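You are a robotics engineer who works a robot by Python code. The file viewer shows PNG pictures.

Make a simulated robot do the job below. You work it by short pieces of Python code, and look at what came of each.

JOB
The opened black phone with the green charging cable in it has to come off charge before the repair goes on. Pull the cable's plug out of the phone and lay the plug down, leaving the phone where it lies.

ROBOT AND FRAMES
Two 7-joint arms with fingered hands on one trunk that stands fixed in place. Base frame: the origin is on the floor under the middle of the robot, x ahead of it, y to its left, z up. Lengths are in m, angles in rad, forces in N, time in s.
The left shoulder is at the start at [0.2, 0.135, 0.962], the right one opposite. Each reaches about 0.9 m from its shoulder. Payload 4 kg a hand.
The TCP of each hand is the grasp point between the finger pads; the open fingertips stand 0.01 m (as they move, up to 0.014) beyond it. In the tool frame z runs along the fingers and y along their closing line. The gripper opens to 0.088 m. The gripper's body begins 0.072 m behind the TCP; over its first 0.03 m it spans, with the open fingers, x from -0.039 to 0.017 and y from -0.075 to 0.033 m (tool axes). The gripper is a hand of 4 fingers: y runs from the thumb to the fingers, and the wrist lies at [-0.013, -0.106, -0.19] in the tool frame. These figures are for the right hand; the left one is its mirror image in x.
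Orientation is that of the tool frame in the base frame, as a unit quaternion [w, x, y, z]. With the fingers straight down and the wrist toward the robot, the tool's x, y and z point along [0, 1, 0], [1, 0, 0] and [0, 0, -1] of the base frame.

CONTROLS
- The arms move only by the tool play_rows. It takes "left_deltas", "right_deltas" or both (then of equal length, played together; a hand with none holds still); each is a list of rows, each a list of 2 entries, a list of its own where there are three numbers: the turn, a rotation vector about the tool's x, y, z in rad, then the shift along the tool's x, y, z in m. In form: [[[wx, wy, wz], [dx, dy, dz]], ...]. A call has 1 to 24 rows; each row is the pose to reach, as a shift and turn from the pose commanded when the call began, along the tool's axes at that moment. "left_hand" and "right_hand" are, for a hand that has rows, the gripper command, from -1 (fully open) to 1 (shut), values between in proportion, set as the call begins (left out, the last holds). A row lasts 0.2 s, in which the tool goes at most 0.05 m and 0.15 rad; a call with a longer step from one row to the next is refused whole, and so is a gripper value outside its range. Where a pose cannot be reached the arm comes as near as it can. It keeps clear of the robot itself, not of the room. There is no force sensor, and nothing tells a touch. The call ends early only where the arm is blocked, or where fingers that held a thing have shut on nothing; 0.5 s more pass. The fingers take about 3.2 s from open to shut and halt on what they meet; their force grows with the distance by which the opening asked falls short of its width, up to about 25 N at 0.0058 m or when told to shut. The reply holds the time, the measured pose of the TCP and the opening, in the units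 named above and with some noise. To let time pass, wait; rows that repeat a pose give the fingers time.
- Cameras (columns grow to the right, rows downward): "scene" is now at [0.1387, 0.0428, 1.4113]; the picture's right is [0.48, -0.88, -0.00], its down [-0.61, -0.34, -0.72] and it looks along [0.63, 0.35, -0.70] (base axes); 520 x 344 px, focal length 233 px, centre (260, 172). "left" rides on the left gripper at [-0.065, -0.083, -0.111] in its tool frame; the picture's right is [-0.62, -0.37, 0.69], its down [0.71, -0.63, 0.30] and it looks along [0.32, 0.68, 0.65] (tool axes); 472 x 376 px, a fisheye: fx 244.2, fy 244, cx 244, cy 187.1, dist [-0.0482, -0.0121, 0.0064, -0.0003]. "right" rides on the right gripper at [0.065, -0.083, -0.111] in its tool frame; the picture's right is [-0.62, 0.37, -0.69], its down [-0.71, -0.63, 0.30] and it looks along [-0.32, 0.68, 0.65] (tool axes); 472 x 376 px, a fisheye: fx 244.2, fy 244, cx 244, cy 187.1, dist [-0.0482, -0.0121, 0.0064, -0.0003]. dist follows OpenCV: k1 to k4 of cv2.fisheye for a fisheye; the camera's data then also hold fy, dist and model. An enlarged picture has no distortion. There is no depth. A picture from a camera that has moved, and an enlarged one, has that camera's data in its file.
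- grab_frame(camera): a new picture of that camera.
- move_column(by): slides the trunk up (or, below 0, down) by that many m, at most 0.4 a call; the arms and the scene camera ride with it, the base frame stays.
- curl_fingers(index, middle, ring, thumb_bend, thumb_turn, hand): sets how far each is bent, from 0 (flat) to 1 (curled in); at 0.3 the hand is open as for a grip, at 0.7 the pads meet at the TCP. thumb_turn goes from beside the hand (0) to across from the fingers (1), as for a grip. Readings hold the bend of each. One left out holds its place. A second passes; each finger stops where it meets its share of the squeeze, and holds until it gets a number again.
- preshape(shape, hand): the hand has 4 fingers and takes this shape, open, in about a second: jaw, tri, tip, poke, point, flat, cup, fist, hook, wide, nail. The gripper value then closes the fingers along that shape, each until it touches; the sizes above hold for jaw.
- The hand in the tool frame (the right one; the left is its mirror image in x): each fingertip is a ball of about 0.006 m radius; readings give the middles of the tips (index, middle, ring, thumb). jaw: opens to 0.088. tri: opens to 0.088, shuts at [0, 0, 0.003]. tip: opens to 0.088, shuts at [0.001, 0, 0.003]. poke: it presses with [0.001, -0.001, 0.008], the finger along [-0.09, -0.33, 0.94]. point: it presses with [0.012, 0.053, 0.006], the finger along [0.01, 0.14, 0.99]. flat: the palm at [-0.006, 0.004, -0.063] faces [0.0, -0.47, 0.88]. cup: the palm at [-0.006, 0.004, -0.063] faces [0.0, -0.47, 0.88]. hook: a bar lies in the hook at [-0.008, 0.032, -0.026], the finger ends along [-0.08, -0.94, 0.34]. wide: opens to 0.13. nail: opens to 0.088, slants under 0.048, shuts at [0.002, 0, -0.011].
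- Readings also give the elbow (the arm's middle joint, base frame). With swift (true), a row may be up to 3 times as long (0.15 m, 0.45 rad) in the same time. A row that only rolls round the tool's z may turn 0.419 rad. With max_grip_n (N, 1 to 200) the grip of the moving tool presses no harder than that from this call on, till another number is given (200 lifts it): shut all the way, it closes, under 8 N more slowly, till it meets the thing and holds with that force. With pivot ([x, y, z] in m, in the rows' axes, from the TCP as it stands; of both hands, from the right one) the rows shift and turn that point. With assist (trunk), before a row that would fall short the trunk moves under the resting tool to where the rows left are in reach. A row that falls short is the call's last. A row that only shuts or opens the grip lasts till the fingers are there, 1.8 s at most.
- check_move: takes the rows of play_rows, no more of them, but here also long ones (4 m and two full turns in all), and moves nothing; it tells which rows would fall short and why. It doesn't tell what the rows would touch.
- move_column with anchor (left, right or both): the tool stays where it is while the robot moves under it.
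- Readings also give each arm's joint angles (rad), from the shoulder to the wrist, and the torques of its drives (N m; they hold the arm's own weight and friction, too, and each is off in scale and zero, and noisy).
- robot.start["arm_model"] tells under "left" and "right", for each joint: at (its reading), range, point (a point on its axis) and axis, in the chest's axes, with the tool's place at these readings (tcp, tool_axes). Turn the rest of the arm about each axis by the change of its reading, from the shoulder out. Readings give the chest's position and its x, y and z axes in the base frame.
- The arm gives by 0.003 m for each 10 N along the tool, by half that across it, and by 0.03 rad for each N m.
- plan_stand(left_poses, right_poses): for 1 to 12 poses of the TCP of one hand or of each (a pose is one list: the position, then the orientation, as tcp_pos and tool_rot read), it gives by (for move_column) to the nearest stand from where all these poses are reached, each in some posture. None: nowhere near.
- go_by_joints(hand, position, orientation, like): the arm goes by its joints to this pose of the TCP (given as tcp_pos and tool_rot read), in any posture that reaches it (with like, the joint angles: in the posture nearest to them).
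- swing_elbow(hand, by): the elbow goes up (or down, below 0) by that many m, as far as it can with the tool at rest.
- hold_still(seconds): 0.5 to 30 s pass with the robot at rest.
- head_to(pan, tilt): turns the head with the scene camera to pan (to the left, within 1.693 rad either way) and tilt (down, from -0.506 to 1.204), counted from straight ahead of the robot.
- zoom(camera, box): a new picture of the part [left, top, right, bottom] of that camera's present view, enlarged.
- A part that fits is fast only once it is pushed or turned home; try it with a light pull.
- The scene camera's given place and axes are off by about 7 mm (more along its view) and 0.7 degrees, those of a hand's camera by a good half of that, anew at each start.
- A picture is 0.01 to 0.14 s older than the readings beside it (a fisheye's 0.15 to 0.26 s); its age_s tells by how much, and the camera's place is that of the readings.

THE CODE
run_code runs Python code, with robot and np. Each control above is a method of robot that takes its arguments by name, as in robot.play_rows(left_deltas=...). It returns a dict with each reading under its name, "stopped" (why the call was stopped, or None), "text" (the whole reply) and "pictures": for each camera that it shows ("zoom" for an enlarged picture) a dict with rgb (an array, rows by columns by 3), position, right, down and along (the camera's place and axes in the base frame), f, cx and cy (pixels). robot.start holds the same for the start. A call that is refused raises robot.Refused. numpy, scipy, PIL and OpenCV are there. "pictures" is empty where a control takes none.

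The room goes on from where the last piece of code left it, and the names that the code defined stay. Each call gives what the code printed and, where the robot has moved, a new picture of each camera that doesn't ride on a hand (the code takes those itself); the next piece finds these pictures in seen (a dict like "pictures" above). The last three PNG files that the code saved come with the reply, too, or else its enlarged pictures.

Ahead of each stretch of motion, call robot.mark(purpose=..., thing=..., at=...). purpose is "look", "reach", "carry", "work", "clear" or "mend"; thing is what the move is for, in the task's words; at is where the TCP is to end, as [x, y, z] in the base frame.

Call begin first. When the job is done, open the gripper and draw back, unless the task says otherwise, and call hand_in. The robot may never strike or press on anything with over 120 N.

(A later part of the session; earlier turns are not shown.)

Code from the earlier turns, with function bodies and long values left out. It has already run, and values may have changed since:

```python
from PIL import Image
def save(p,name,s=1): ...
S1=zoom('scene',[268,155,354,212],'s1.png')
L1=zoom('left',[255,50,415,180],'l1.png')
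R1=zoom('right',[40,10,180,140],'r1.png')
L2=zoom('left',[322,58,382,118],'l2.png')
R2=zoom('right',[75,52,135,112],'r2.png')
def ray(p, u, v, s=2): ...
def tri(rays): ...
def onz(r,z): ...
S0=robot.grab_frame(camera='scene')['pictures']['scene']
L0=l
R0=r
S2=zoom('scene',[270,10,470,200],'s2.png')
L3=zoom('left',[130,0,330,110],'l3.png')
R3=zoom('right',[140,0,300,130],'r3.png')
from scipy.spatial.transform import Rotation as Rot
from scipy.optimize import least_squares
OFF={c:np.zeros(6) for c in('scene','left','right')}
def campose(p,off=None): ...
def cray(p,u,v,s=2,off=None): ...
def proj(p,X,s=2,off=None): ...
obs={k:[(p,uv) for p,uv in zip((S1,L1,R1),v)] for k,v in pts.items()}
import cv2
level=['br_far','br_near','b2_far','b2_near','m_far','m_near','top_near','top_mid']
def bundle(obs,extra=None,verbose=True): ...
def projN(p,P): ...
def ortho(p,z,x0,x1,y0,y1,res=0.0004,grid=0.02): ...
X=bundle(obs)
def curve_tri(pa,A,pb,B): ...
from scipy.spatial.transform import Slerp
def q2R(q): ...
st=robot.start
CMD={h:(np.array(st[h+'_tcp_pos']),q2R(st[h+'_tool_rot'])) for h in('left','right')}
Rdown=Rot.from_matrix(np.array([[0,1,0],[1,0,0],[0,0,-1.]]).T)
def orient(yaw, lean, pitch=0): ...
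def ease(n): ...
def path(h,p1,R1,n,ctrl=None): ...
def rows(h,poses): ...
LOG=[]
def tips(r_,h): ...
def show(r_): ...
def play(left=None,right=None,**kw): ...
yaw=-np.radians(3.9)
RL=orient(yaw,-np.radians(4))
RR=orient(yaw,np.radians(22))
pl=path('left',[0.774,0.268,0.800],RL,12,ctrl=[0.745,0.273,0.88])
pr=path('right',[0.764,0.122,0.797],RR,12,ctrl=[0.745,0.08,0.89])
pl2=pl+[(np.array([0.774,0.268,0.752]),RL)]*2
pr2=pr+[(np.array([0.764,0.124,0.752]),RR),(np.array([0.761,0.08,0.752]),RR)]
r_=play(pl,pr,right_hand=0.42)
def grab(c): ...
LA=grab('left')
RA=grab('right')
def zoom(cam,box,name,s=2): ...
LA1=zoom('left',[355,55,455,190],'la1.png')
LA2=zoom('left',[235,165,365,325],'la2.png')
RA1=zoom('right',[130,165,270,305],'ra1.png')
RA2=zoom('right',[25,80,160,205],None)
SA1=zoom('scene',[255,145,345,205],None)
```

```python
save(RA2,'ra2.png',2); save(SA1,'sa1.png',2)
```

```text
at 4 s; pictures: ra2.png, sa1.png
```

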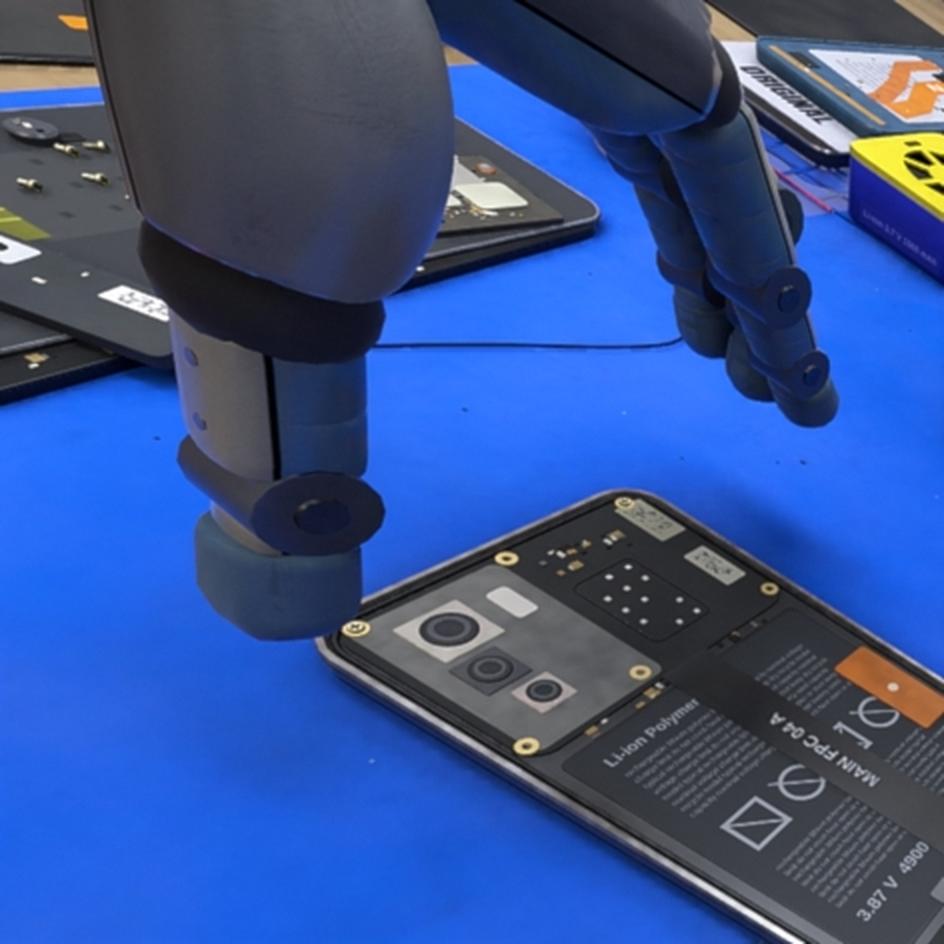

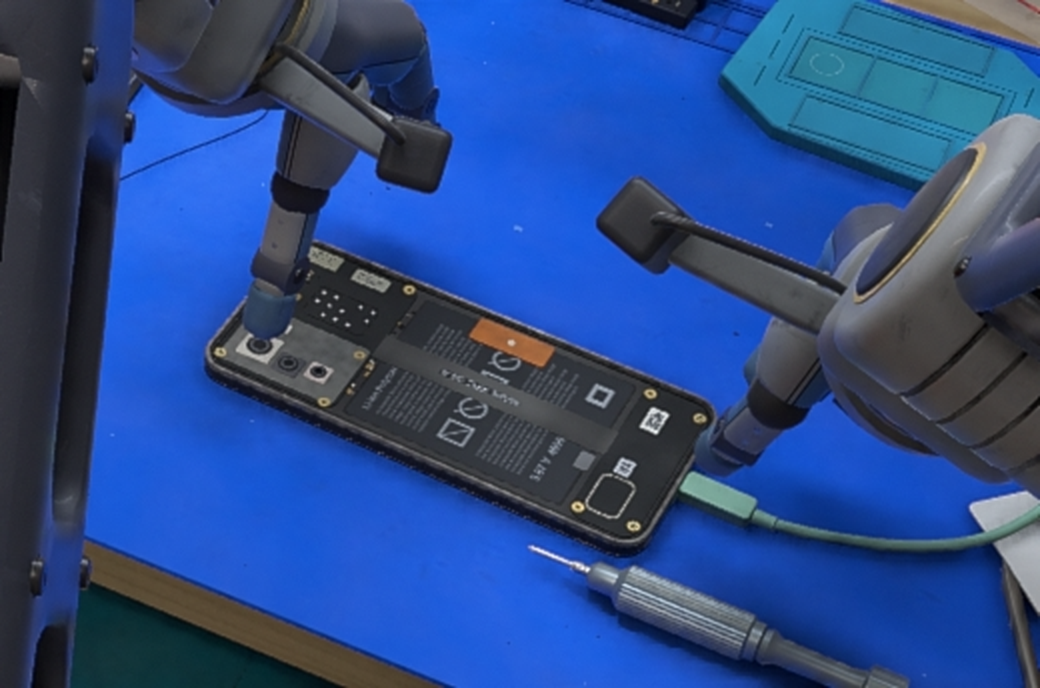

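```python
obs['br_far']+=[(LA1,(159,593)),(RA1,(600,315)),(SA1,(699,418))]
obs['br_near']+=[(LA1,(498,744)),(RA1,(386,653)),(SA1,(633,525))]
obs['b2_far']+=[(LA1,(68,664)),(RA1,(501,238)),(SA1,(650,393))]
obs['b2_near']+=[(LA1,(389,848)),(RA1,(242,585)),(SA1,(577,507))]
obs['orange']+=[(LA2,(527,68)),(RA1,(196,63)),(RA2,(893,687)),(SA1,(511,342))]
obs['m_far']+=[(LA2,(318,226)),(RA2,(769,588)),(SA1,(409,289))]
obs['m_near']+=[(LA2,(561,574)),(RA2,(526,746)),(SA1,(324,401))]
obs['top_mid']+=[(LA2,(230,541)),(RA2,(506,558))]
obs['top_near']+=[(RA2,(355,628)),(SA1,(220,352))]
obs['sd_tip']+=[(RA1,(42,751))]
obs['sp4']+=[(RA1,(691,104))]
obs['sp7']=[(LA1,(723,751)),(RA1,(402,843))]
obs['sp8']=[(LA2,(540,774)),(RA2,(372,761))]
obs['sp9']=[(LA2,(106,173)),(RA2,(803,462))]
obs['top_far']=[(LA2,(156,389)),(RA2,(624,502))]
obs['m_mid']=[(LA2,(446,409)),(RA2,(640,672)),(S1,(218,252)),(L1,(160,703)),(R1,(511,569))]
obs['Rthumbhub']=[(LA1,(674,310)),(RA1,(688,550))]
obs['Rindexhub']=[(LA1,(170,300)),(RA1,(836,190))]
obs['Lthumbhub']=[(LA2,(272,640)),(RA2,(324,515))]
obs['Lindexhub']=[(LA2,(41,53)),(RA2,(814,375))]
shots={'L0':[L0,L1,L2,L3],'R0':[R0,R1,R2,R3],'S0':[S0,S1,S2],'LA':[LA,LA1,LA2],'RA':[RA,RA1,RA2],'SA':[SA1]}
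for k,v in shots.items():
    for p in v: p['shot']=k
def campose(p,off=None):
    O=(off or OFF); o=O[p['cam']]+O.get(p.get('shot'),0)
    if '_M' not in p:
        M=np.array([p['right'],p['down'],p['along']]).T
        U,_,Vt=np.linalg.svd(M); p['_M']=U@Vt
    M=p['_M']
    return np.array(p['position'])+M@o[:3], M@Rot.from_rotvec(o[3:]).as_matrix(), M
def bundle(obs,extra=None,verbose=True):
    keys=list(obs); X0=np.array([tri([cray(p,*uv) for p,uv in obs[k]])[0] for k in keys])
    cams=['scene','left','right']+list(shots); n=6*len(cams)
    sig={'scene':np.r_[.005,.005,.008,[.009]*3],'left':np.r_[.003,.003,.004,[.005]*3],'right':np.r_[.003,.003,.004,[.005]*3]}
    for k in shots: sig[k]=np.r_[[.0005]*3,[.0015]*3]; OFF.setdefault(k,np.zeros(6))
    def res(x):
        off={c:x[6*i:6*i+6] for i,c in enumerate(cams)}; X=dict(zip(keys,x[n:].reshape(-1,3)))
        out=[off[c]/sig[c] for c in cams]
        for k in keys:
            for p,uv in obs[k]: out.append((proj(p,X[k],2,off)-uv)/1.0)
        zs=np.array([X[k][2] for k in level]); out.append((zs-zs.mean())/0.0003)
        if extra: out+=extra(off,X)
        return np.concatenate(out)
    s=least_squares(res,np.r_[np.concatenate([OFF[c] for c in cams]),X0.ravel()],x_scale=0.001,max_nfev=12)
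    C=np.linalg.inv(s.jac.T@s.jac); sd=np.sqrt(np.diag(C))
    for i,c in enumerate(cams): OFF[c]=s.x[6*i:6*i+6]; print(c,OFF[c],sd[6*i:6*i+6])
    X=dict(zip(keys,s.x[n:].reshape(-1,3)))
    if verbose:
        for i,k in enumerate(keys): print(k,X[k],sd[n+3*i:n+3+3*i],[round(float(np.linalg.norm(proj(p,X[k])-uv)),1) for p,uv in obs[k]])
    return X
X=bundle(obs)
zt=np.mean([X[k][2] for k in level]); print(zt)
rA=LOG[-1]
for h in('left','right'):
    T=tips(rA,h)
    for nm,p in(('LA1',LA1),('LA2',LA2),('RA1',RA1),('RA2',RA2),('SA1',SA1)): print(h,nm,proj(p,T[0]).round(),proj(p,T[3]).round())
Image.fromarray(ortho(LA1,zt,0.70,0.83,0.07,0.18,0.000125,0.01)).save('o1.png')
Image.fromarray(ortho(L1,zt,0.68,0.86,0.02,0.32,0.00025)).save('o2.png')
```

```text
scene [ 0.0026 -0.0037  0.0095 -0.0059  0.015   0.004 ] [0.0026 0.0027 0.0027 0.003  0.0029 0.0026]
left [ 0.0024 -0.0025  0.0029  0.0015 -0.0012 -0.0029] [0.0018 0.0019 0.0024 0.0022 0.0024 0.0025]
right [-0.0022 -0.0017 -0.0099  0.0034  0.0001 -0.0001] [0.0017 0.0018 0.0024 0.0023 0.0022 0.0024]
L0 [ 0.      0.0001 -0.0003  0.0002  0.0004 -0.0008] [0.0004 0.0004 0.0005 0.0013 0.0013 0.0012]
R0 [-0.0001 -0.0002  0.      0.0002  0.      0.0003] [0.0005 0.0005 0.0005 0.0013 0.0013 0.0012]
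S0 [-0.     -0.      0.0001 -0.0001  0.0002 -0.0001] [0.0005 0.0005 0.0005 0.0011 0.0011 0.0013]
LA [ 0.0001 -0.0002  0.0004 -0.0001 -0.0005  0.0005] [0.0004 0.0004 0.0005 0.0013 0.0014 0.0012]
RA [ 0.      0.0001 -0.0002  0.0001  0.     -0.0003] [0.0005 0.0005 0.0005 0.0013 0.0013 0.0013]
SA [ 0.      0.     -0.     -0.0001  0.0002  0.0002] [0.0005 0.0005 0.0005 0.0011 0.0011 0.0013]
br_far [0.785  0.1408 0.7635] [0.0024 0.0019 0.0022] [0.7, 1.5, 0.9, 0.6, 0.6, 0.9, 0.2, 0.1]
br_near [0.7296 0.1442 0.7636] [0.0024 0.0019 0.0022] [0.5, 0.7, 0.6, 0.6, 0.3, 0.6, 0.3, 0.3]
b2_far [0.7881 0.1589 0.7634] [0.0024 0.0019 0.0022] [0.7, 0.8, 0.6, 0.7, 0.1, 0.4, 0.3, 0.2]
b2_near [0.7287 0.1626 0.7635] [0.0024 0.0019 0.0022] [1.0, 0.6, 0.7, 0.4, 0.3, 0.2, 0.5, 0.6]
orange [0.7879 0.2084 0.7638] [0.0024 0.0019 0.0022] [0.7, 0.5, 0.4, 0.2, 0.4, 0.4, 0.4, 0.3]
m_far [0.7957 0.2493 0.7636] [0.0025 0.0019 0.0022] [0.7, 0.6, 0.3, 0.1, 0.1, 0.2]
m_near [0.7324 0.2532 0.7635] [0.0024 0.0019 0.0022] [0.7, 0.1, 1.3, 0.1, 0.7, 0.3]
top_near [0.7368 0.2938 0.7637] [0.0024 0.002  0.0022] [0.4, 1.1, 1.7, 0.4, 0.6]
top_mid [0.7667 0.292  0.7635] [0.0025 0.002  0.0022] [0.7, 0.2, 1.0, 0.5, 0.6]
sd_tip [0.705  0.1703 0.7641] [0.0024 0.0019 0.0022] [2.4, 1.2, 2.4, 0.4, 0.9, 0.8]
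sp2 [0.6873 0.1397 0.7567] [0.0024 0.0018 0.0023] [0.3, 0.3]
sp3 [0.6863 0.1499 0.7568] [0.0024 0.0019 0.0022] [0.1, 0.2]
sp4 [0.8366 0.1438 0.7563] [0.0025 0.0019 0.0023] [0.3, 0.7, 0.2, 0.3]
sp5 [0.8875 0.1794 0.7561] [0.0026 0.0019 0.0023] [0.1, 0.2, 0.1]
sp1 [0.8963 0.1505 0.7562] [0.0026 0.0019 0.0023] [0.4, 0.4, 0.1]
sp6 [0.8504 0.2294 0.7571] [0.0026 0.002  0.0024] [0.0, 0.1, 0.1]
sp7 [0.7143 0.1317 0.7563] [0.0024 0.0019 0.0023] [0.6, 0.5]
sp8 [0.719  0.2737 0.7556] [0.0024 0.002  0.0024] [0.0, 0.0]
sp9 [0.8482 0.2791 0.7567] [0.0028 0.0021 0.0026] [0.1, 0.1]
top_far [0.7961 0.2899 0.7641] [0.0026 0.0021 0.0025] [0.4, 0.5]
m_mid [0.7583 0.2517 0.7635] [0.0024 0.0019 0.0023] [0.1, 0.7, 0.6, 0.5, 0.9]
Rthumbhub [0.7327 0.1268 0.8169] [0.0024 0.0018 0.0021] [0.1, 0.1]
Rindexhub [0.7864 0.1256 0.8113] [0.0024 0.0018 0.0022] [1.1, 0.9]
Lthumbhub [0.7272 0.2628 0.8215] [0.0024 0.0019 0.0022] [0.4, 0.5]
Lindexhub [0.8152 0.2527 0.8159] [0.0026 0.0019 0.0022] [0.6, 0.9]
0.763540542697043
left LA1 [-471.  879.] [-270. 1343.]
left LA2 [55. 98.] [325. 721.]
left RA1 [  37. -460.] [-863. -125.]
left RA2 [805. 399.] [309. 584.]
left SA1 [420. 150.] [269. 314.]
right LA1 [232. 379.] [532. 441.]
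right LA2 [ 999. -574.] [1403. -491.]
right RA1 [781. 288.] [655. 538.]
right RA2 [1215.  811.] [1146.  949.]
right SA1 [763. 375.] [718. 449.]
at 4 s; pictures: o1.png, o2.png
```

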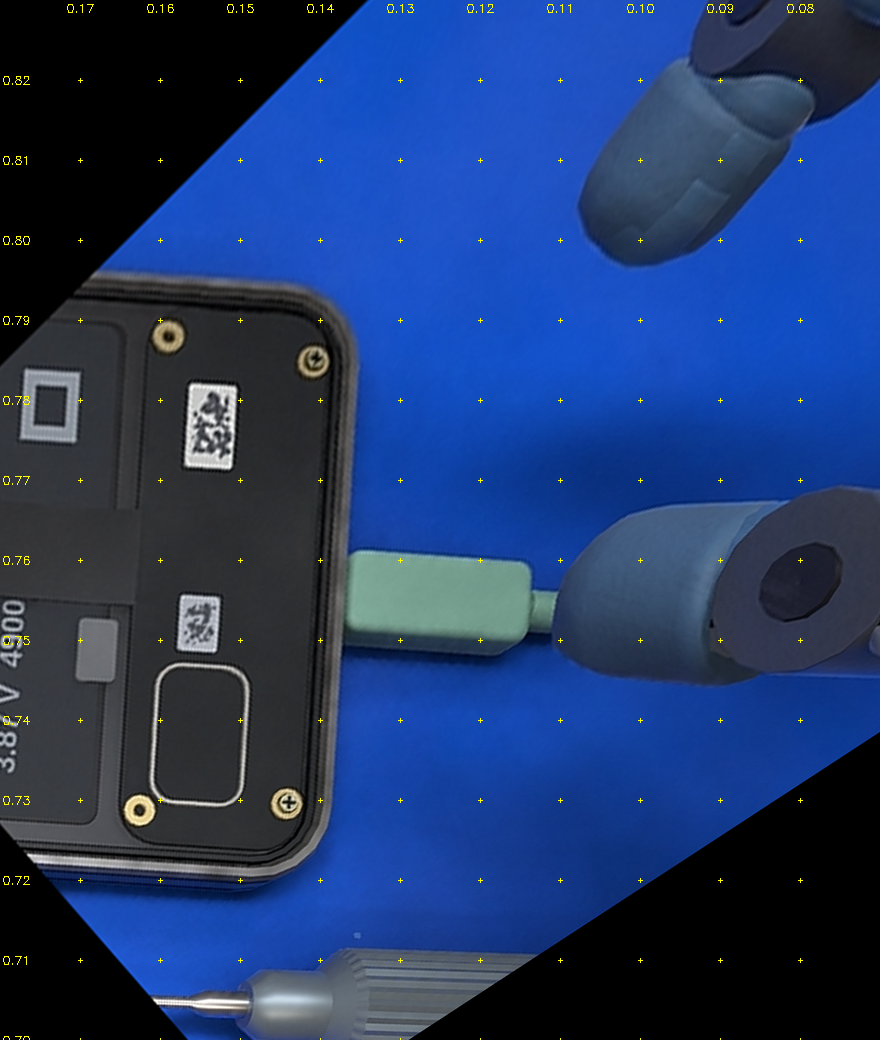

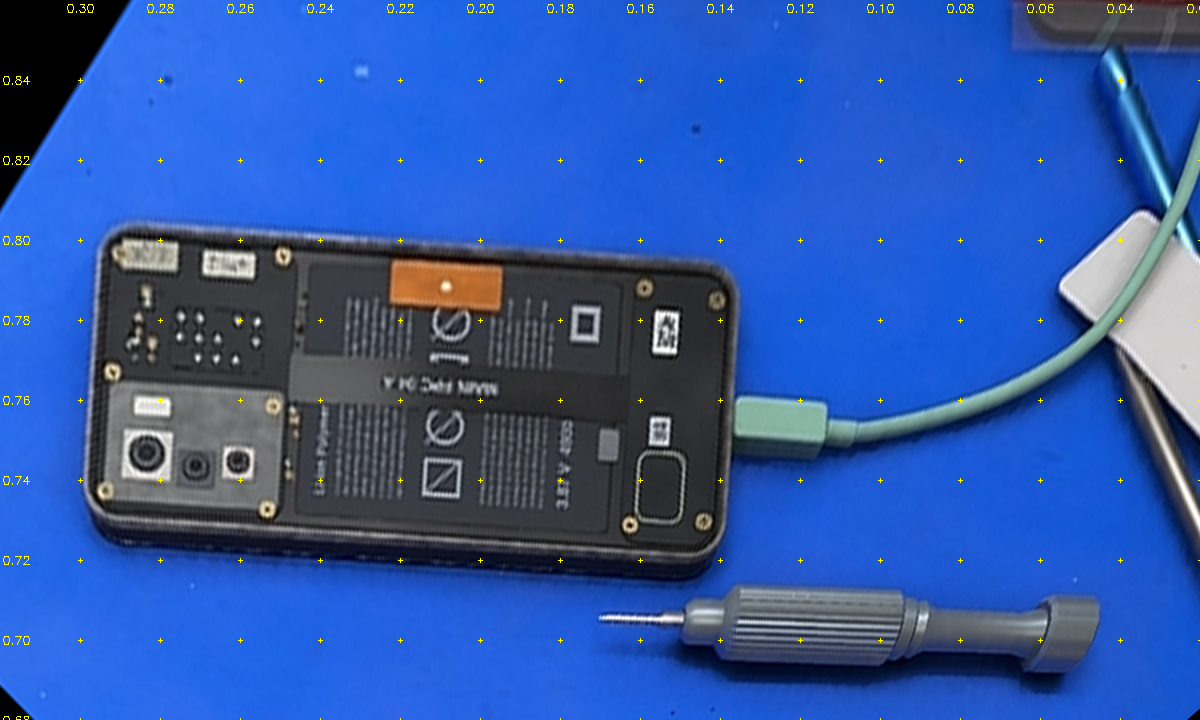

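```python
yaw=-np.radians(3.55)
RL=orient(yaw,-np.radians(4),-np.radians(1.2)); RR=orient(yaw-0.004,np.radians(22),-np.radians(0.8))
eL=np.array([1.2,1.3,2.1])/1000; eR=np.array([-1,2,2.1])/1000
tL=np.array([0.7647,0.262,0.7655]); tR=np.array([0.7567,0.1235,0.7660])
robot.mark(purpose='reach',thing="the phone's sides and the cable's plug",at=tR.tolist())
pl=path('left',tL-eL,RL,6,ctrl=tL-eL+[0,0,0.028]); pr=path('right',tR-eR,RR,6,ctrl=tR-eR+[0,0,0.024])
rB=play(pl,pr)
LB=grab('left'); RB=grab('right')
LB1=zoom('left',[345,35,445,150],'lb1.png')
RB1=zoom('right',[170,165,280,285],'rb1.png')
RB2=zoom('right',[25,70,160,195],'rb2.png')
LB2=zoom('left',[195,140,345,335],None)
SB1=zoom('scene',[255,145,345,205],None)
```

```text
t 6.0 stopped None chest [0.202, 0.0004, 0.9616]
left [0.7632 0.2598 0.7648] err mm [-0.3 -0.9  1.4] rot err [-0.006  -0.0008  0.0018] w 0.0875 [0.3, 0.3, 0.3, 0.3, 0.97]
  tips tool [[-0.0048, 0.0491, 0.0015], [0.0092, 0.0502, 0.0023], [0.0232, 0.0503, 0.001], [0.0002, -0.0496, 0.0011]]
  tips base [[0.8119, 0.252, 0.7648], [0.8139, 0.2658, 0.7629], [0.8148, 0.2798, 0.7632], [0.7137, 0.2629, 0.7626]]
  tq [0.25, -16.77, 2.64, -3.84, 0.18, -0.32, 0.13] q [0.703, 0.822, 0.506, 1.808, -1.932, 0.0, 1.443]
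right [0.7574 0.1228 0.7655] err mm [-0.3  1.3  1.6] rot err [ 0.0026  0.0052 -0.0006] w 0.0258 [0.58, 0.93, 0.95, 0.59, 1.0]
  tips tool [[0.0, 0.0177, 0.0033], [-0.0072, -0.0029, -0.0387], [-0.0212, -0.006, -0.0466], [0.0001, -0.021, 0.0024]]
  tips base [[0.7752, 0.1229, 0.7626], [0.7528, 0.1018, 0.7986], [0.7486, 0.0861, 0.8006], [0.7365, 0.1252, 0.7631]]
  tq [-0.37, -16.41, 0.76, -4.24, 0.04, -0.41, 0.01] q [-0.234, 0.796, 0.209, 1.812, 0.463, -0.23, 0.026]
lb1.png [0.674  0.2074 0.88  ] [ 0.7118  0.2345 -0.6621] 414.1 0.234
rb1.png [0.6733 0.1477 0.8933] [ 0.6851 -0.0993 -0.7217] 873.9 0.19
rb2.png [0.6733 0.1477 0.8933] [ 0.6851 -0.0993 -0.7217] 358.8 0.19
None [0.674  0.2074 0.88  ] [ 0.7118  0.2345 -0.6621] 476.5 0.234
None [0.1394 0.0431 1.4113] [ 0.6277  0.3473 -0.6967] 1335.0 0.045
at 6 s; pictures: scene, lb1.png, rb1.png, rb2.png
```

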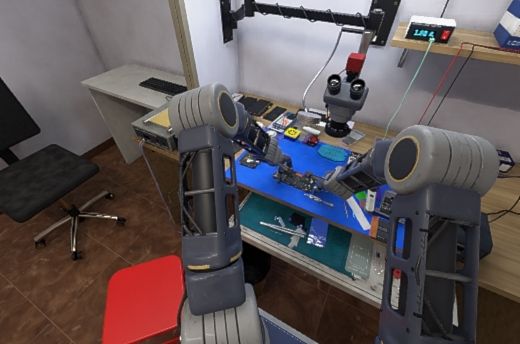

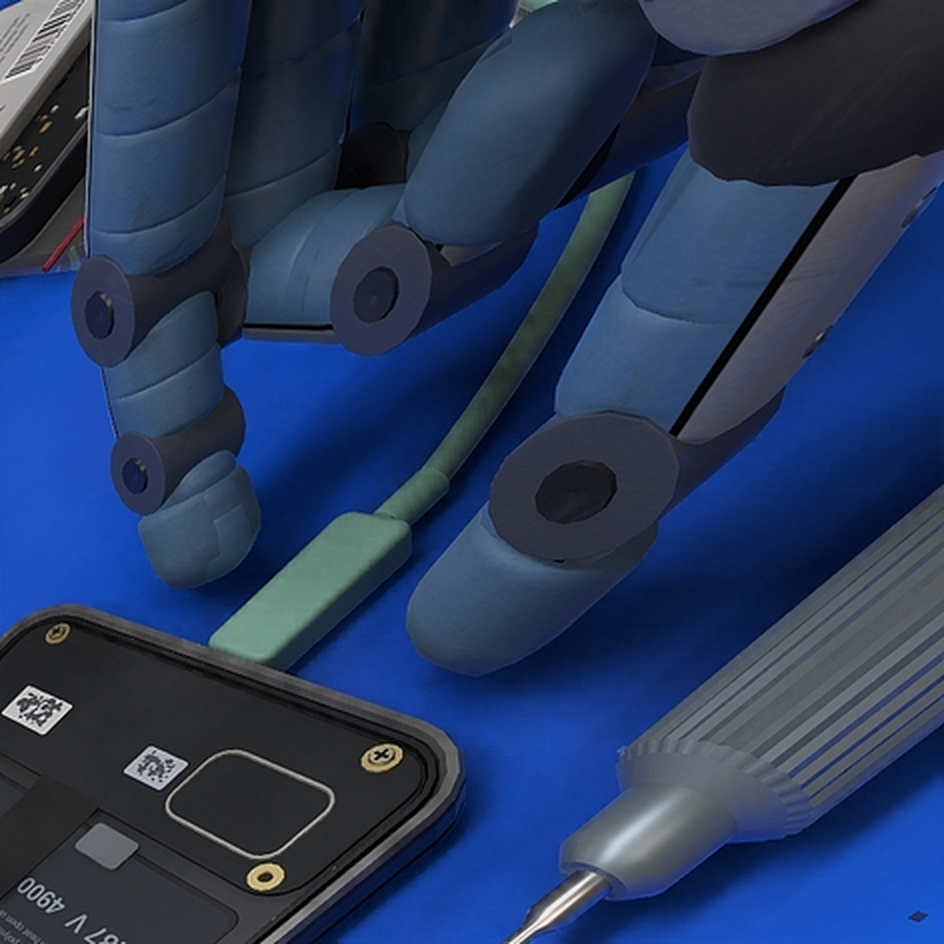

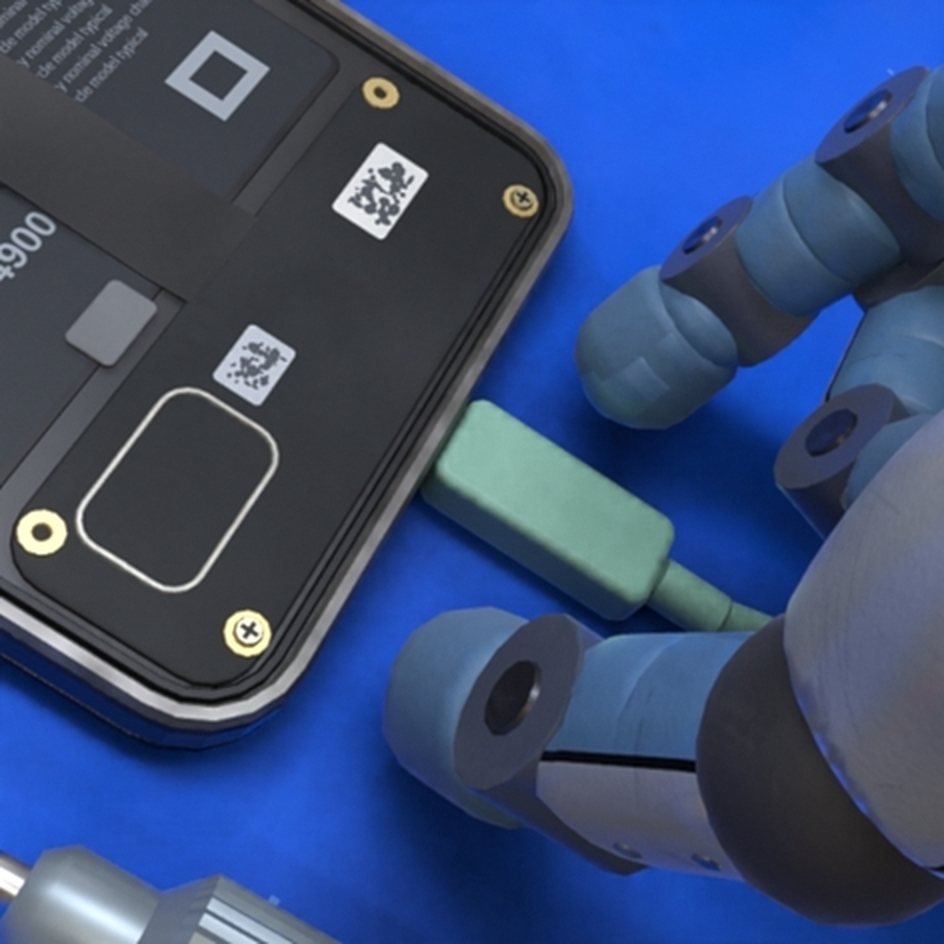

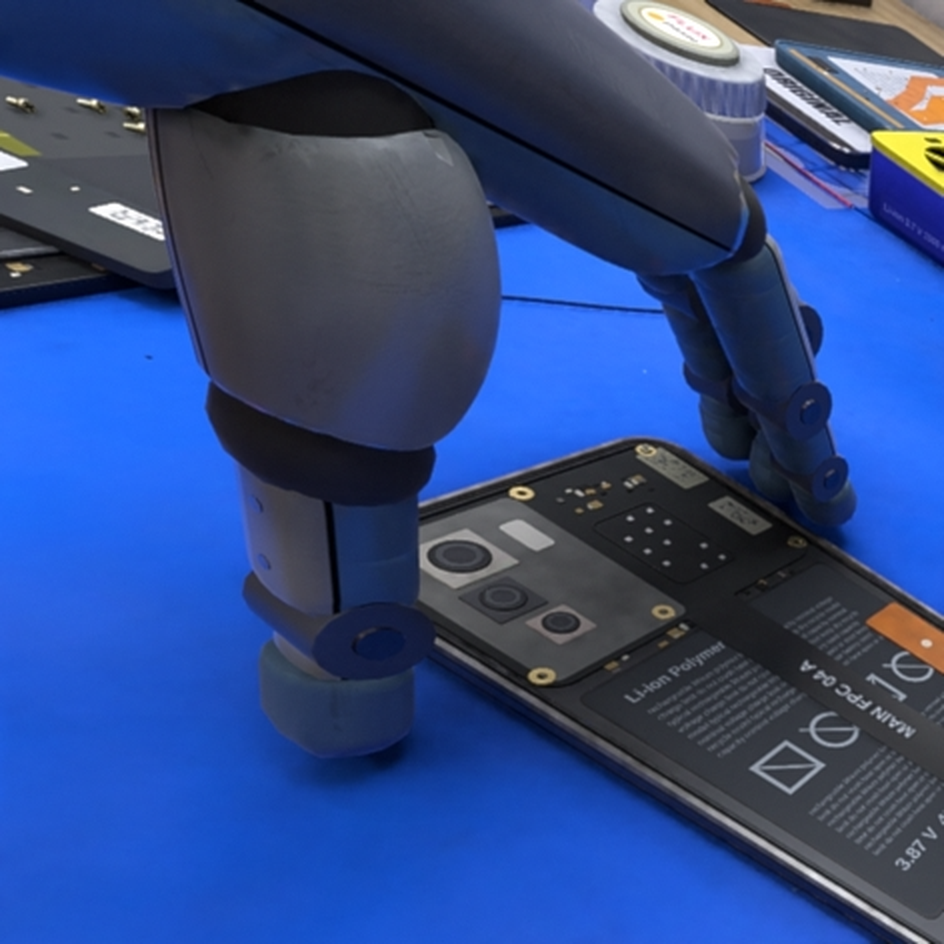

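```python
shots['LB']=[LB,LB1,LB2]; shots['RB']=[RB,RB1,RB2]
for k,v in shots.items():
    for p in v: p['shot']=k
obs['br_far']+=[(LB1,(57,633)),(RB1,(520,200))]
obs['br_near']+=[(LB1,(381,757)),(RB1,(247,633))]
obs['b2_near']+=[(LB1,(266,877)),(RB1,(41,532))]
obs['b2_far']+=[(RB1,(380,93))]
obs['sp7']+=[(LB1,(623,750)),(RB1,(273,900))]
obs['sp2']+=[(LB1,(918,916))]
obs['top_far']+=[(RB2,(646,451))]; obs['top_mid']+=[(RB2,(521,493))]; obs['m_far']+=[(RB2,(797,541))]; obs['m_mid']+=[(RB2,(662,611))]; obs['m_near']+=[(RB2,(541,676))]; obs['orange']+=[(RB2,(927,643))]
TLa,TRa,TLb,TRb=tips(rA,'left'),tips(rA,'right'),tips(rB,'left'),tips(rB,'right')
tipobs=[(LA1,TRa[0],(228,368),8),(RA1,TRa[0],(785,290),6),(RA2,TLa[0],(806,400),4),(LA2,TLa[0],(62,92),6),(LB1,TRb[0],(192,545),8),(RB1,TRb[0],(640,365),8),(RB2,TLb[0],(826,501),4)]
def extra(off,X): return [(proj(p,T,2,off)-uv)/s for p,T,uv,s in tipobs]
X=bundle(obs,extra)
def overlay(p,T,name):
    im=np.array(Image.fromarray(p['rgb'].astype(np.uint8)).resize((p['rgb'].shape[1]*2,p['rgb'].shape[0]*2),Image.LANCZOS))
    o=campose(p)[0]
    for t in T:
        d=(t-o)/np.linalg.norm(t-o); a=np.cross(d,[0,0,1]); a/=np.linalg.norm(a); b=np.cross(d,a)
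        P=np.array([proj(p,t+0.006*(np.cos(u)*a+np.sin(u)*b)) for u in np.linspace(0,6.283,40)])
        cv2.polylines(im,[P.round().astype(np.int32)],True,(255,255,0),1)
        g=proj(p,[t[0],t[1],zm]); cv2.drawMarker(im,tuple(int(v) for v in g),(255,0,0),0,8,1)
    Image.fromarray(im).save(name)
zm=np.mean([X[k][2] for k in('sp2','sp3','sp4','sp7')]); print(zm)
overlay(LB1,TRb[[0,3]],'a.png'); overlay(LB2,TLb,'b.png'); overlay(SB1,np.r_[TLb,TRb[[0,3]]],'c.png')
```

```text
scene [ 0.0018 -0.0021  0.0071 -0.0045  0.0151  0.0029] [0.0023 0.0025 0.002  0.0028 0.0027 0.0025]
left [ 0.0028 -0.0009  0.0027  0.004  -0.0019 -0.0029] [0.0007 0.0006 0.0008 0.002  0.0022 0.0022]
right [-0.0026 -0.0008 -0.0096  0.0058  0.0015 -0.    ] [0.0006 0.0006 0.0009 0.002  0.0019 0.002 ]
L0 [-0.0001 -0.0002 -0.0002 -0.0011  0.0002 -0.0023] [0.0004 0.0004 0.0004 0.0012 0.0013 0.0012]
R0 [ 0.     -0.     -0.     -0.0001 -0.0001  0.0002] [0.0005 0.0004 0.0004 0.0012 0.0012 0.0012]
S0 [-0.     -0.      0.0001 -0.      0.0002 -0.0001] [0.0005 0.0005 0.0005 0.0011 0.0011 0.0013]
LA [-0.0002 -0.001   0.0013 -0.0003 -0.0017 -0.0011] [0.0004 0.0004 0.0004 0.0012 0.0013 0.0012]
RA [-0.0002 -0.0003  0.0002  0.0007 -0.0002 -0.0005] [0.0004 0.0004 0.0003 0.0012 0.0012 0.0011]
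SA [ 0.      0.     -0.     -0.0001  0.0002  0.0002] [0.0005 0.0005 0.0005 0.0011 0.0011 0.0013]
LB [ 0.0003  0.0011 -0.0011  0.0018  0.0013  0.0031] [0.0004 0.0004 0.0004 0.0013 0.0014 0.0014]
RB [ 0.0001  0.0002 -0.0003 -0.0001  0.0004  0.0003] [0.0004 0.0004 0.0004 0.0013 0.0012 0.0011]
br_far [0.786 0.141 0.762] [0.0007 0.0004 0.0007] [0.7, 1.2, 0.9, 1.4, 0.7, 0.8, 0.1, 0.1, 1.5, 0.1]
br_near [0.7303 0.1444 0.7621] [0.0006 0.0004 0.0007] [0.5, 0.7, 0.6, 0.5, 0.1, 0.5, 0.1, 0.4, 0.6, 0.6]
b2_far [0.789  0.1592 0.7621] [0.0007 0.0004 0.0007] [0.7, 0.7, 0.7, 0.4, 0.3, 0.6, 0.2, 0.2, 0.4]
b2_near [0.7293 0.1629 0.7621] [0.0006 0.0004 0.0007] [1.0, 0.5, 0.7, 0.3, 0.1, 0.5, 0.7, 0.5, 1.5, 0.5]
orange [0.7889 0.209  0.7625] [0.0007 0.0004 0.0008] [0.6, 0.5, 0.3, 0.4, 0.5, 0.3, 0.3, 0.3, 0.8]
m_far [0.7967 0.2501 0.7622] [0.0007 0.0004 0.0008] [0.7, 0.7, 0.3, 0.2, 0.2, 0.2, 0.3]
m_near [0.733  0.2539 0.7621] [0.0006 0.0004 0.0008] [0.7, 0.2, 1.5, 0.3, 0.5, 0.4, 0.2]
top_near [0.7374 0.2946 0.7622] [0.0007 0.0005 0.0008] [0.4, 1.1, 1.7, 0.5, 0.6]
top_mid [0.7675 0.2929 0.7621] [0.0007 0.0005 0.0008] [0.6, 0.2, 1.0, 0.5, 0.6, 0.2]
sd_tip [0.7056 0.1706 0.7625] [0.0006 0.0004 0.0008] [2.4, 1.2, 2.5, 0.4, 0.9, 1.0]
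sp2 [0.6879 0.1397 0.7553] [0.0006 0.0004 0.0008] [1.2, 0.8, 1.4]
sp3 [0.6869 0.1501 0.7552] [0.0006 0.0004 0.0008] [0.0, 0.0]
sp4 [0.8377 0.144  0.7551] [0.0008 0.0004 0.0008] [0.2, 0.8, 0.3, 0.5]
sp5 [0.8887 0.1799 0.755 ] [0.0011 0.0005 0.001 ] [0.1, 0.2, 0.1]
sp1 [0.8975 0.1509 0.7553] [0.0011 0.0005 0.001 ] [0.4, 0.4, 0.1]
sp6 [0.8515 0.23   0.7559] [0.0011 0.0005 0.0011] [0.0, 0.1, 0.1]
sp7 [0.7149 0.132  0.7553] [0.0006 0.0004 0.0008] [1.3, 1.0, 0.4, 0.6]
sp8 [0.7196 0.2746 0.7539] [0.0006 0.0006 0.0012] [0.1, 0.1]
sp9 [0.8494 0.28   0.7555] [0.0015 0.0008 0.0015] [0.1, 0.1]
top_far [0.7978 0.2914 0.7617] [0.0009 0.0007 0.001 ] [0.8, 1.0, 0.8]
m_mid [0.7589 0.2524 0.7622] [0.0007 0.0004 0.0008] [0.2, 0.5, 0.4, 0.3, 1.4, 0.9]
Rthumbhub [0.7332 0.1269 0.8157] [0.0006 0.0004 0.0007] [0.1, 0.1]
Rindexhub [0.7871 0.1258 0.8103] [0.0007 0.0004 0.0008] [1.3, 1.2]
Lthumbhub [0.7277 0.2638 0.8199] [0.0007 0.0006 0.0009] [0.5, 0.7]
Lindexhub [0.8163 0.2536 0.8147] [0.001  0.0005 0.0009] [0.5, 0.7]
0.7552322764226138
at 6 s; pictures: a.png, b.png, c.png
```

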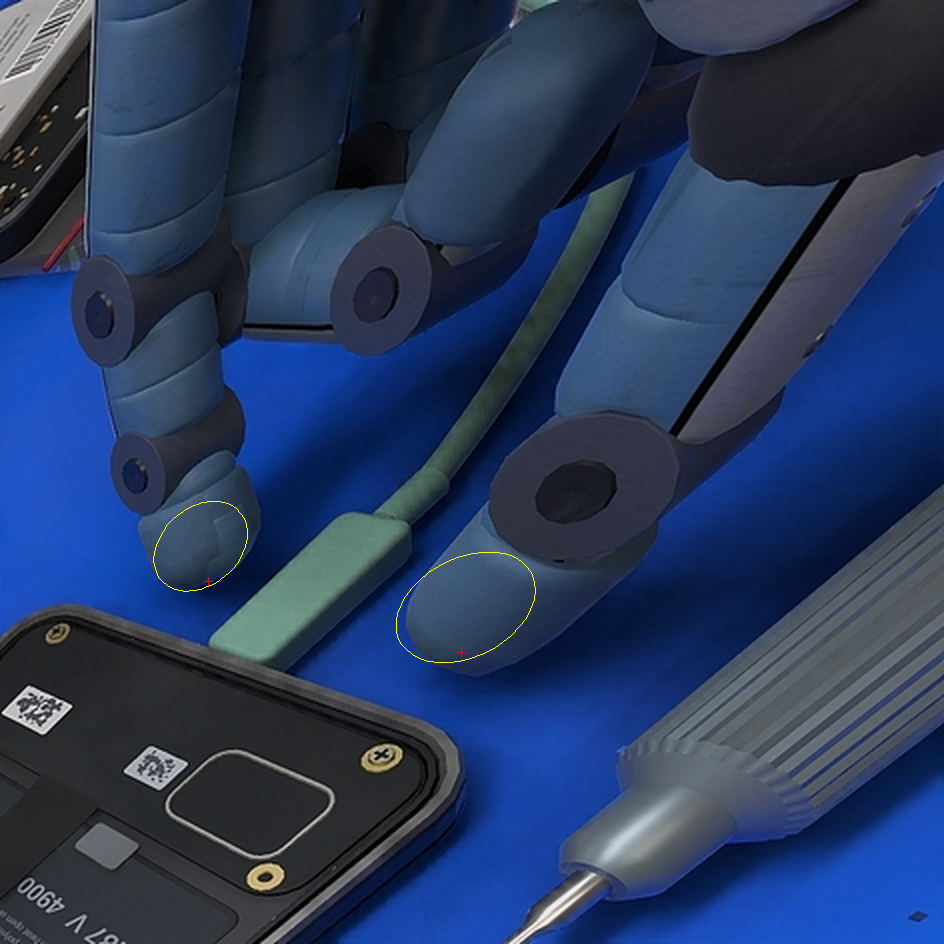

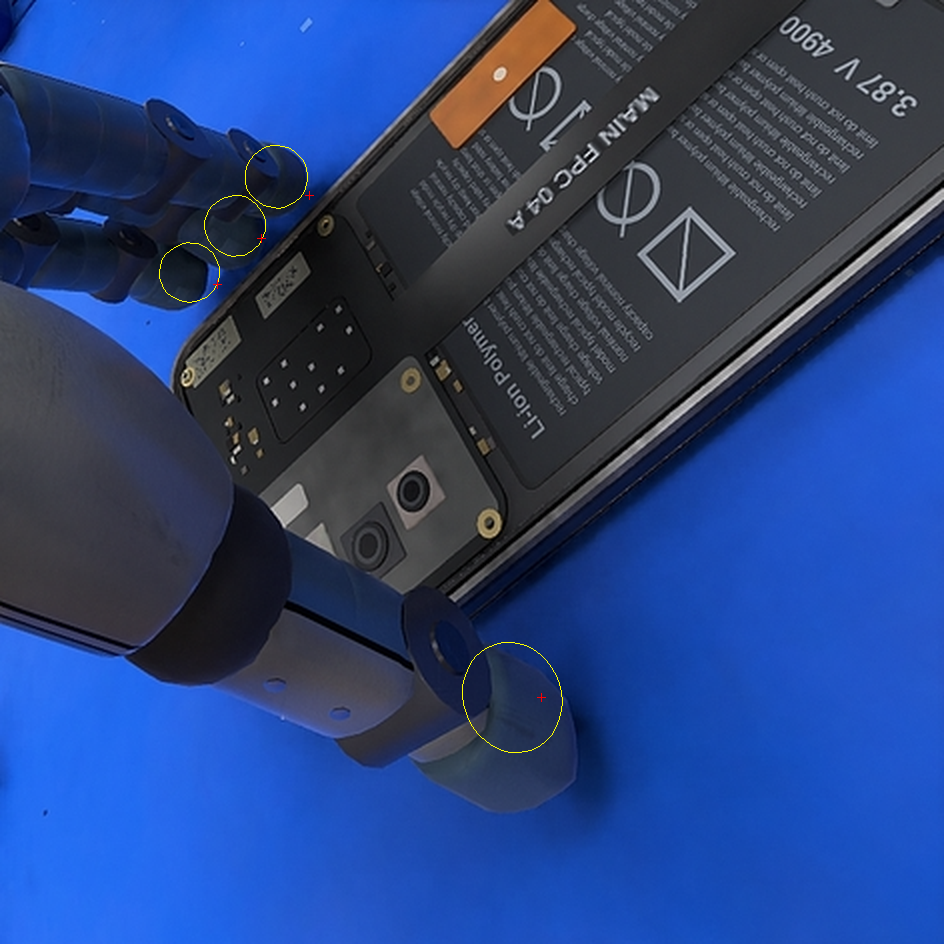

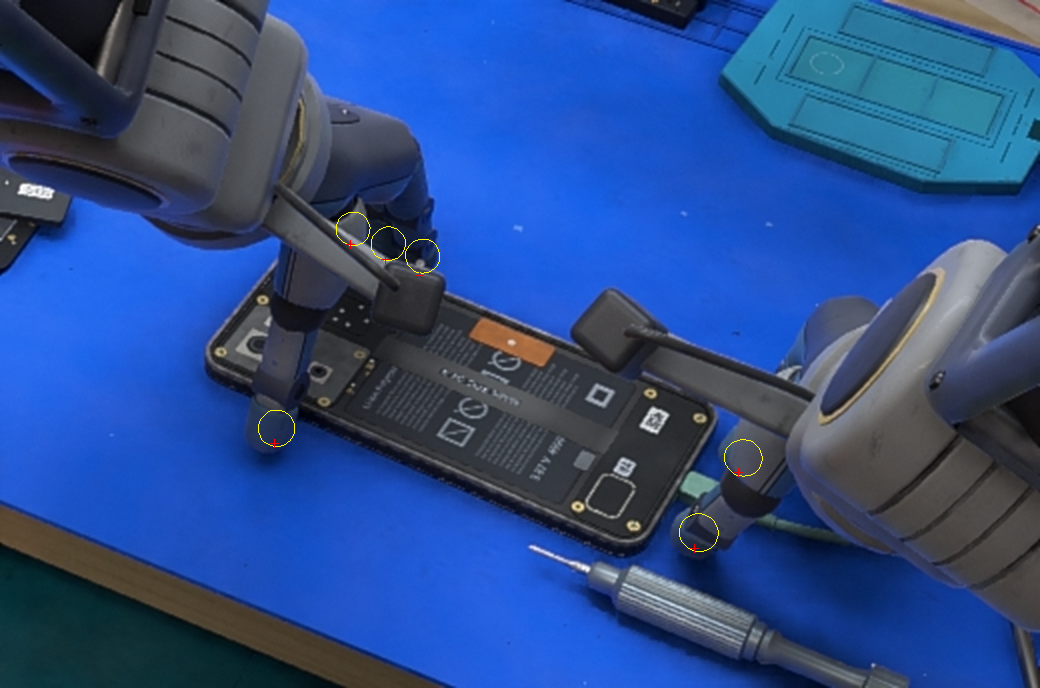

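```python
robot.mark(purpose='reach',thing="the phone (hold it by its sides)",at=[0.765,0.26,0.764])
pl=path('left',CMD['left'][0]+[0.0017,0,-0.0008],RL,1); pl=pl+[pl[-1]]
rC=play(pl,None,left_hand=1,max_grip_n=15)
RC2=zoom('right',[25,70,160,195],'rc2.png')
LC2=zoom('left',[195,140,345,335],'lc2.png')
RC1=zoom('right',[170,165,280,285],'rc1.png')
```

```text
t 6.8 stopped None chest [0.202, 0.0004, 0.9616]
left [0.7656 0.2613 0.7648] err mm [0.4 0.6 2.2] rot err [-0.0046 -0.0022  0.0019] w 0.0712 [0.36, 0.35, 0.39, 0.4, 0.98]
  tips tool [[-0.0052, 0.0436, 0.0031], [0.0084, 0.0439, 0.0021], [0.0234, 0.041, 0.0001], [0.0, -0.0419, 0.0014]]
  tips base [[0.8088, 0.2533, 0.7631], [0.81, 0.2669, 0.7631], [0.808, 0.2821, 0.7639], [0.7238, 0.2637, 0.7624]]
  tq [0.87, -16.26, 2.87, -3.69, 0.03, -0.14, 0.08] q [0.689, 0.82, 0.487, 1.799, -1.927, -0.012, 1.447]
right [0.7575 0.1226 0.7655] err mm [-0.2  1.1  1.6] rot err [-0.0005  0.005   0.0008] w 0.0258 [0.58, 0.93, 0.95, 0.59, 1.0]
  tips tool [[0.0, 0.0177, 0.0033], [-0.0072, -0.0029, -0.0387], [-0.0212, -0.006, -0.0466], [0.0001, -0.021, 0.0024]]
  tips base [[0.7753, 0.1227, 0.7626], [0.7529, 0.1017, 0.7987], [0.7488, 0.086, 0.8007], [0.7366, 0.125, 0.7631]]
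  tq [-0.17, -16.58, 1.15, -3.97, -0.05, -0.48, 0.01] q [-0.234, 0.796, 0.208, 1.812, 0.463, -0.23, 0.026]
rc2.png [0.6734 0.1475 0.8933] [ 0.685  -0.0996 -0.7217] 358.8 0.19
lc2.png [0.6749 0.2079 0.8792] [ 0.7132  0.2343 -0.6607] 476.5 0.235
rc1.png [0.6734 0.1475 0.8933] [ 0.685  -0.0996 -0.7217] 873.9 0.19
at 7 s; pictures: scene, rc2.png, lc2.png, rc1.png
```

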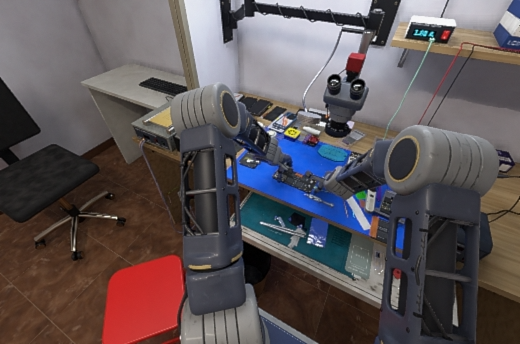

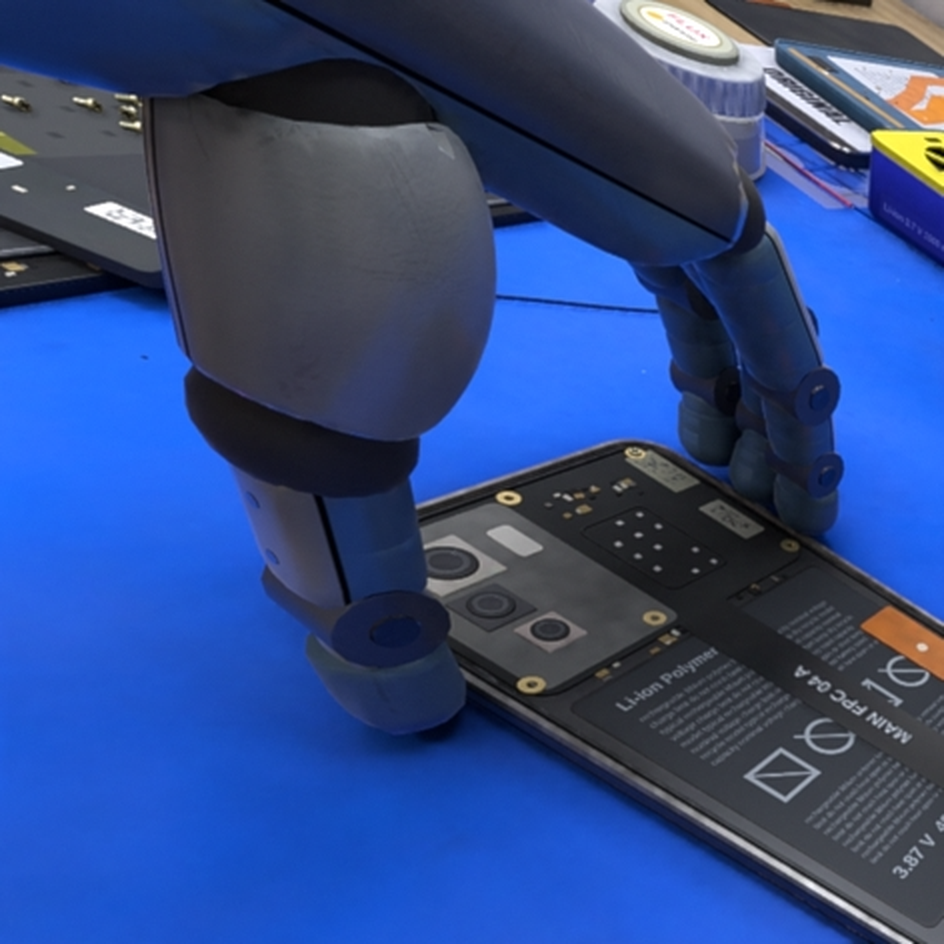

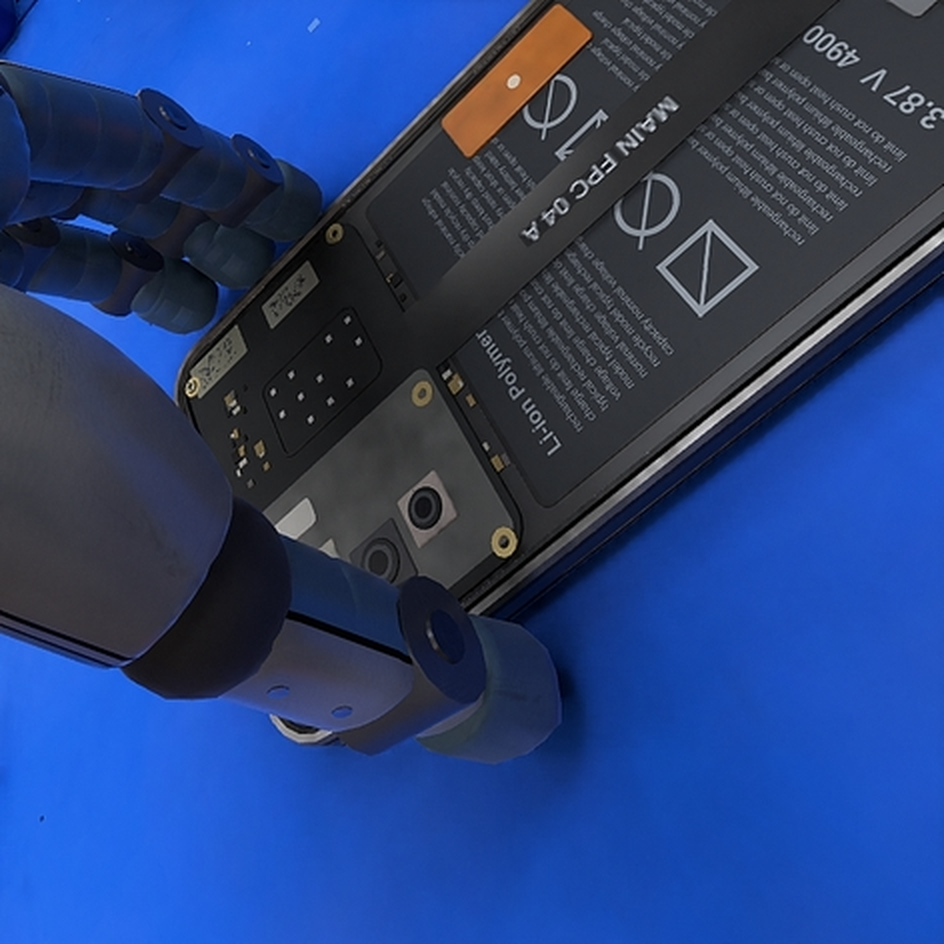

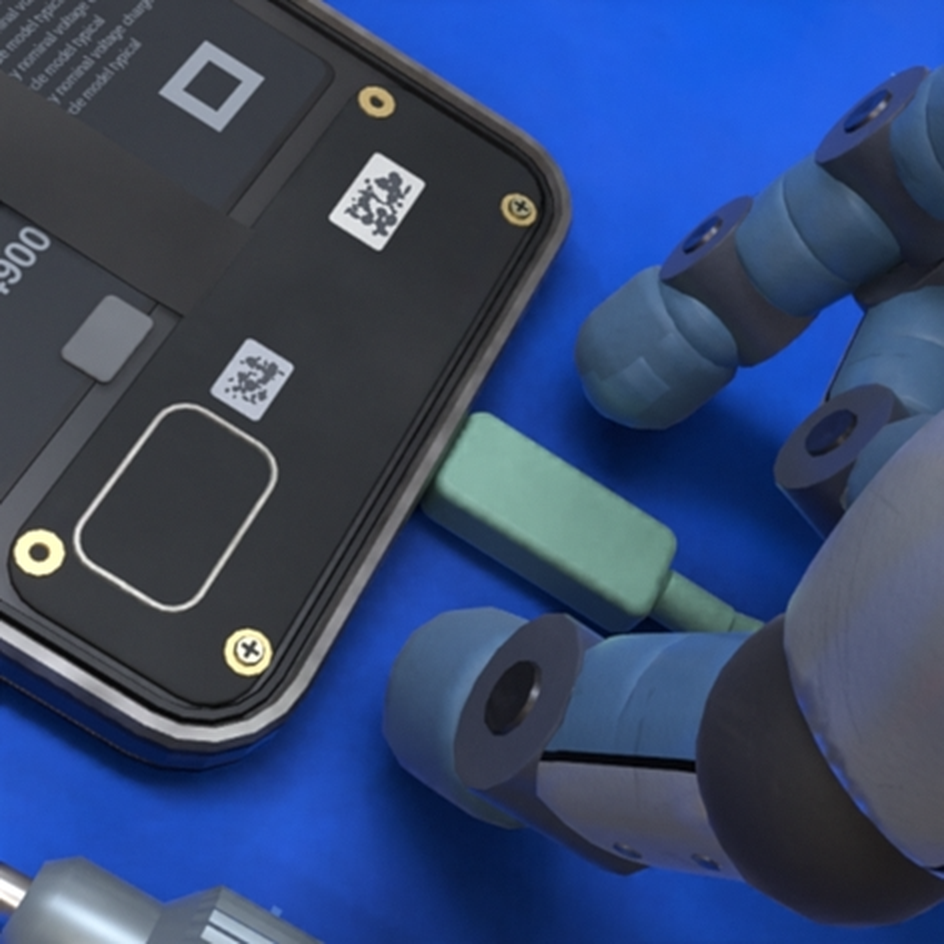

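```python
robot.mark(purpose='reach',thing="the cable's plug",at=[0.757,0.1228,0.764])
pr=path('right',CMD['right'][0]+[-0.0005,0,-0.0015],RR,1); pr=pr+[pr[-1]]
rD=play(None,pr,right_hand=1,max_grip_n=20)
LD1=zoom('left',[355,55,445,150],'ld1.png')
RD1=zoom('right',[170,165,280,285],'rd1.png')
```

```text
t 7.7 stopped None chest [0.2019, 0.0003, 0.9617]
left [0.7655 0.2609 0.7657] err mm [0.3 0.2 3.1] rot err [-0.0045  0.0006  0.0018] w 0.0697 [0.38, 0.38, 0.42, 0.39, 0.98]
  tips tool [[-0.0047, 0.0413, 0.0044], [0.009, 0.0422, 0.0034], [0.0232, 0.0368, -0.0001], [0.0005, -0.0407, 0.0015]]
  tips base [[0.8065, 0.2534, 0.7625], [0.8082, 0.2671, 0.7625], [0.8036, 0.2818, 0.7648], [0.7249, 0.2637, 0.7633]]
  tq [-0.06, -14.69, 1.63, -2.6, 0.08, -0.09, 0.14] q [0.691, 0.82, 0.489, 1.799, -1.927, -0.012, 1.445]
right [0.7563 0.1217 0.7638] err mm [-0.9  0.2  1.4] rot err [ 0.0026  0.0052 -0.0006] w 0.0059 [0.63, 0.93, 0.95, 0.68, 1.0]
  tips tool [[0.0, 0.0104, 0.0039], [-0.0072, -0.0029, -0.0387], [-0.0212, -0.006, -0.0466], [-0.0003, -0.01, 0.0029]]
  tips base [[0.7668, 0.1225, 0.7603], [0.7517, 0.1007, 0.7969], [0.7475, 0.085, 0.7989], [0.7464, 0.1232, 0.7609]]
  tq [-0.49, -15.53, 1.02, -3.49, -0.01, -0.15, -0.05] q [-0.23, 0.799, 0.213, 1.815, 0.459, -0.236, 0.026]
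ld1.png [0.6751 0.2079 0.8797] [ 0.7145  0.2339 -0.6594] 497.8 0.235
rd1.png [0.6737 0.1464 0.891 ] [ 0.6849 -0.101  -0.7215] 873.9 0.191
at 8 s; pictures: scene, ld1.png, rd1.png
```

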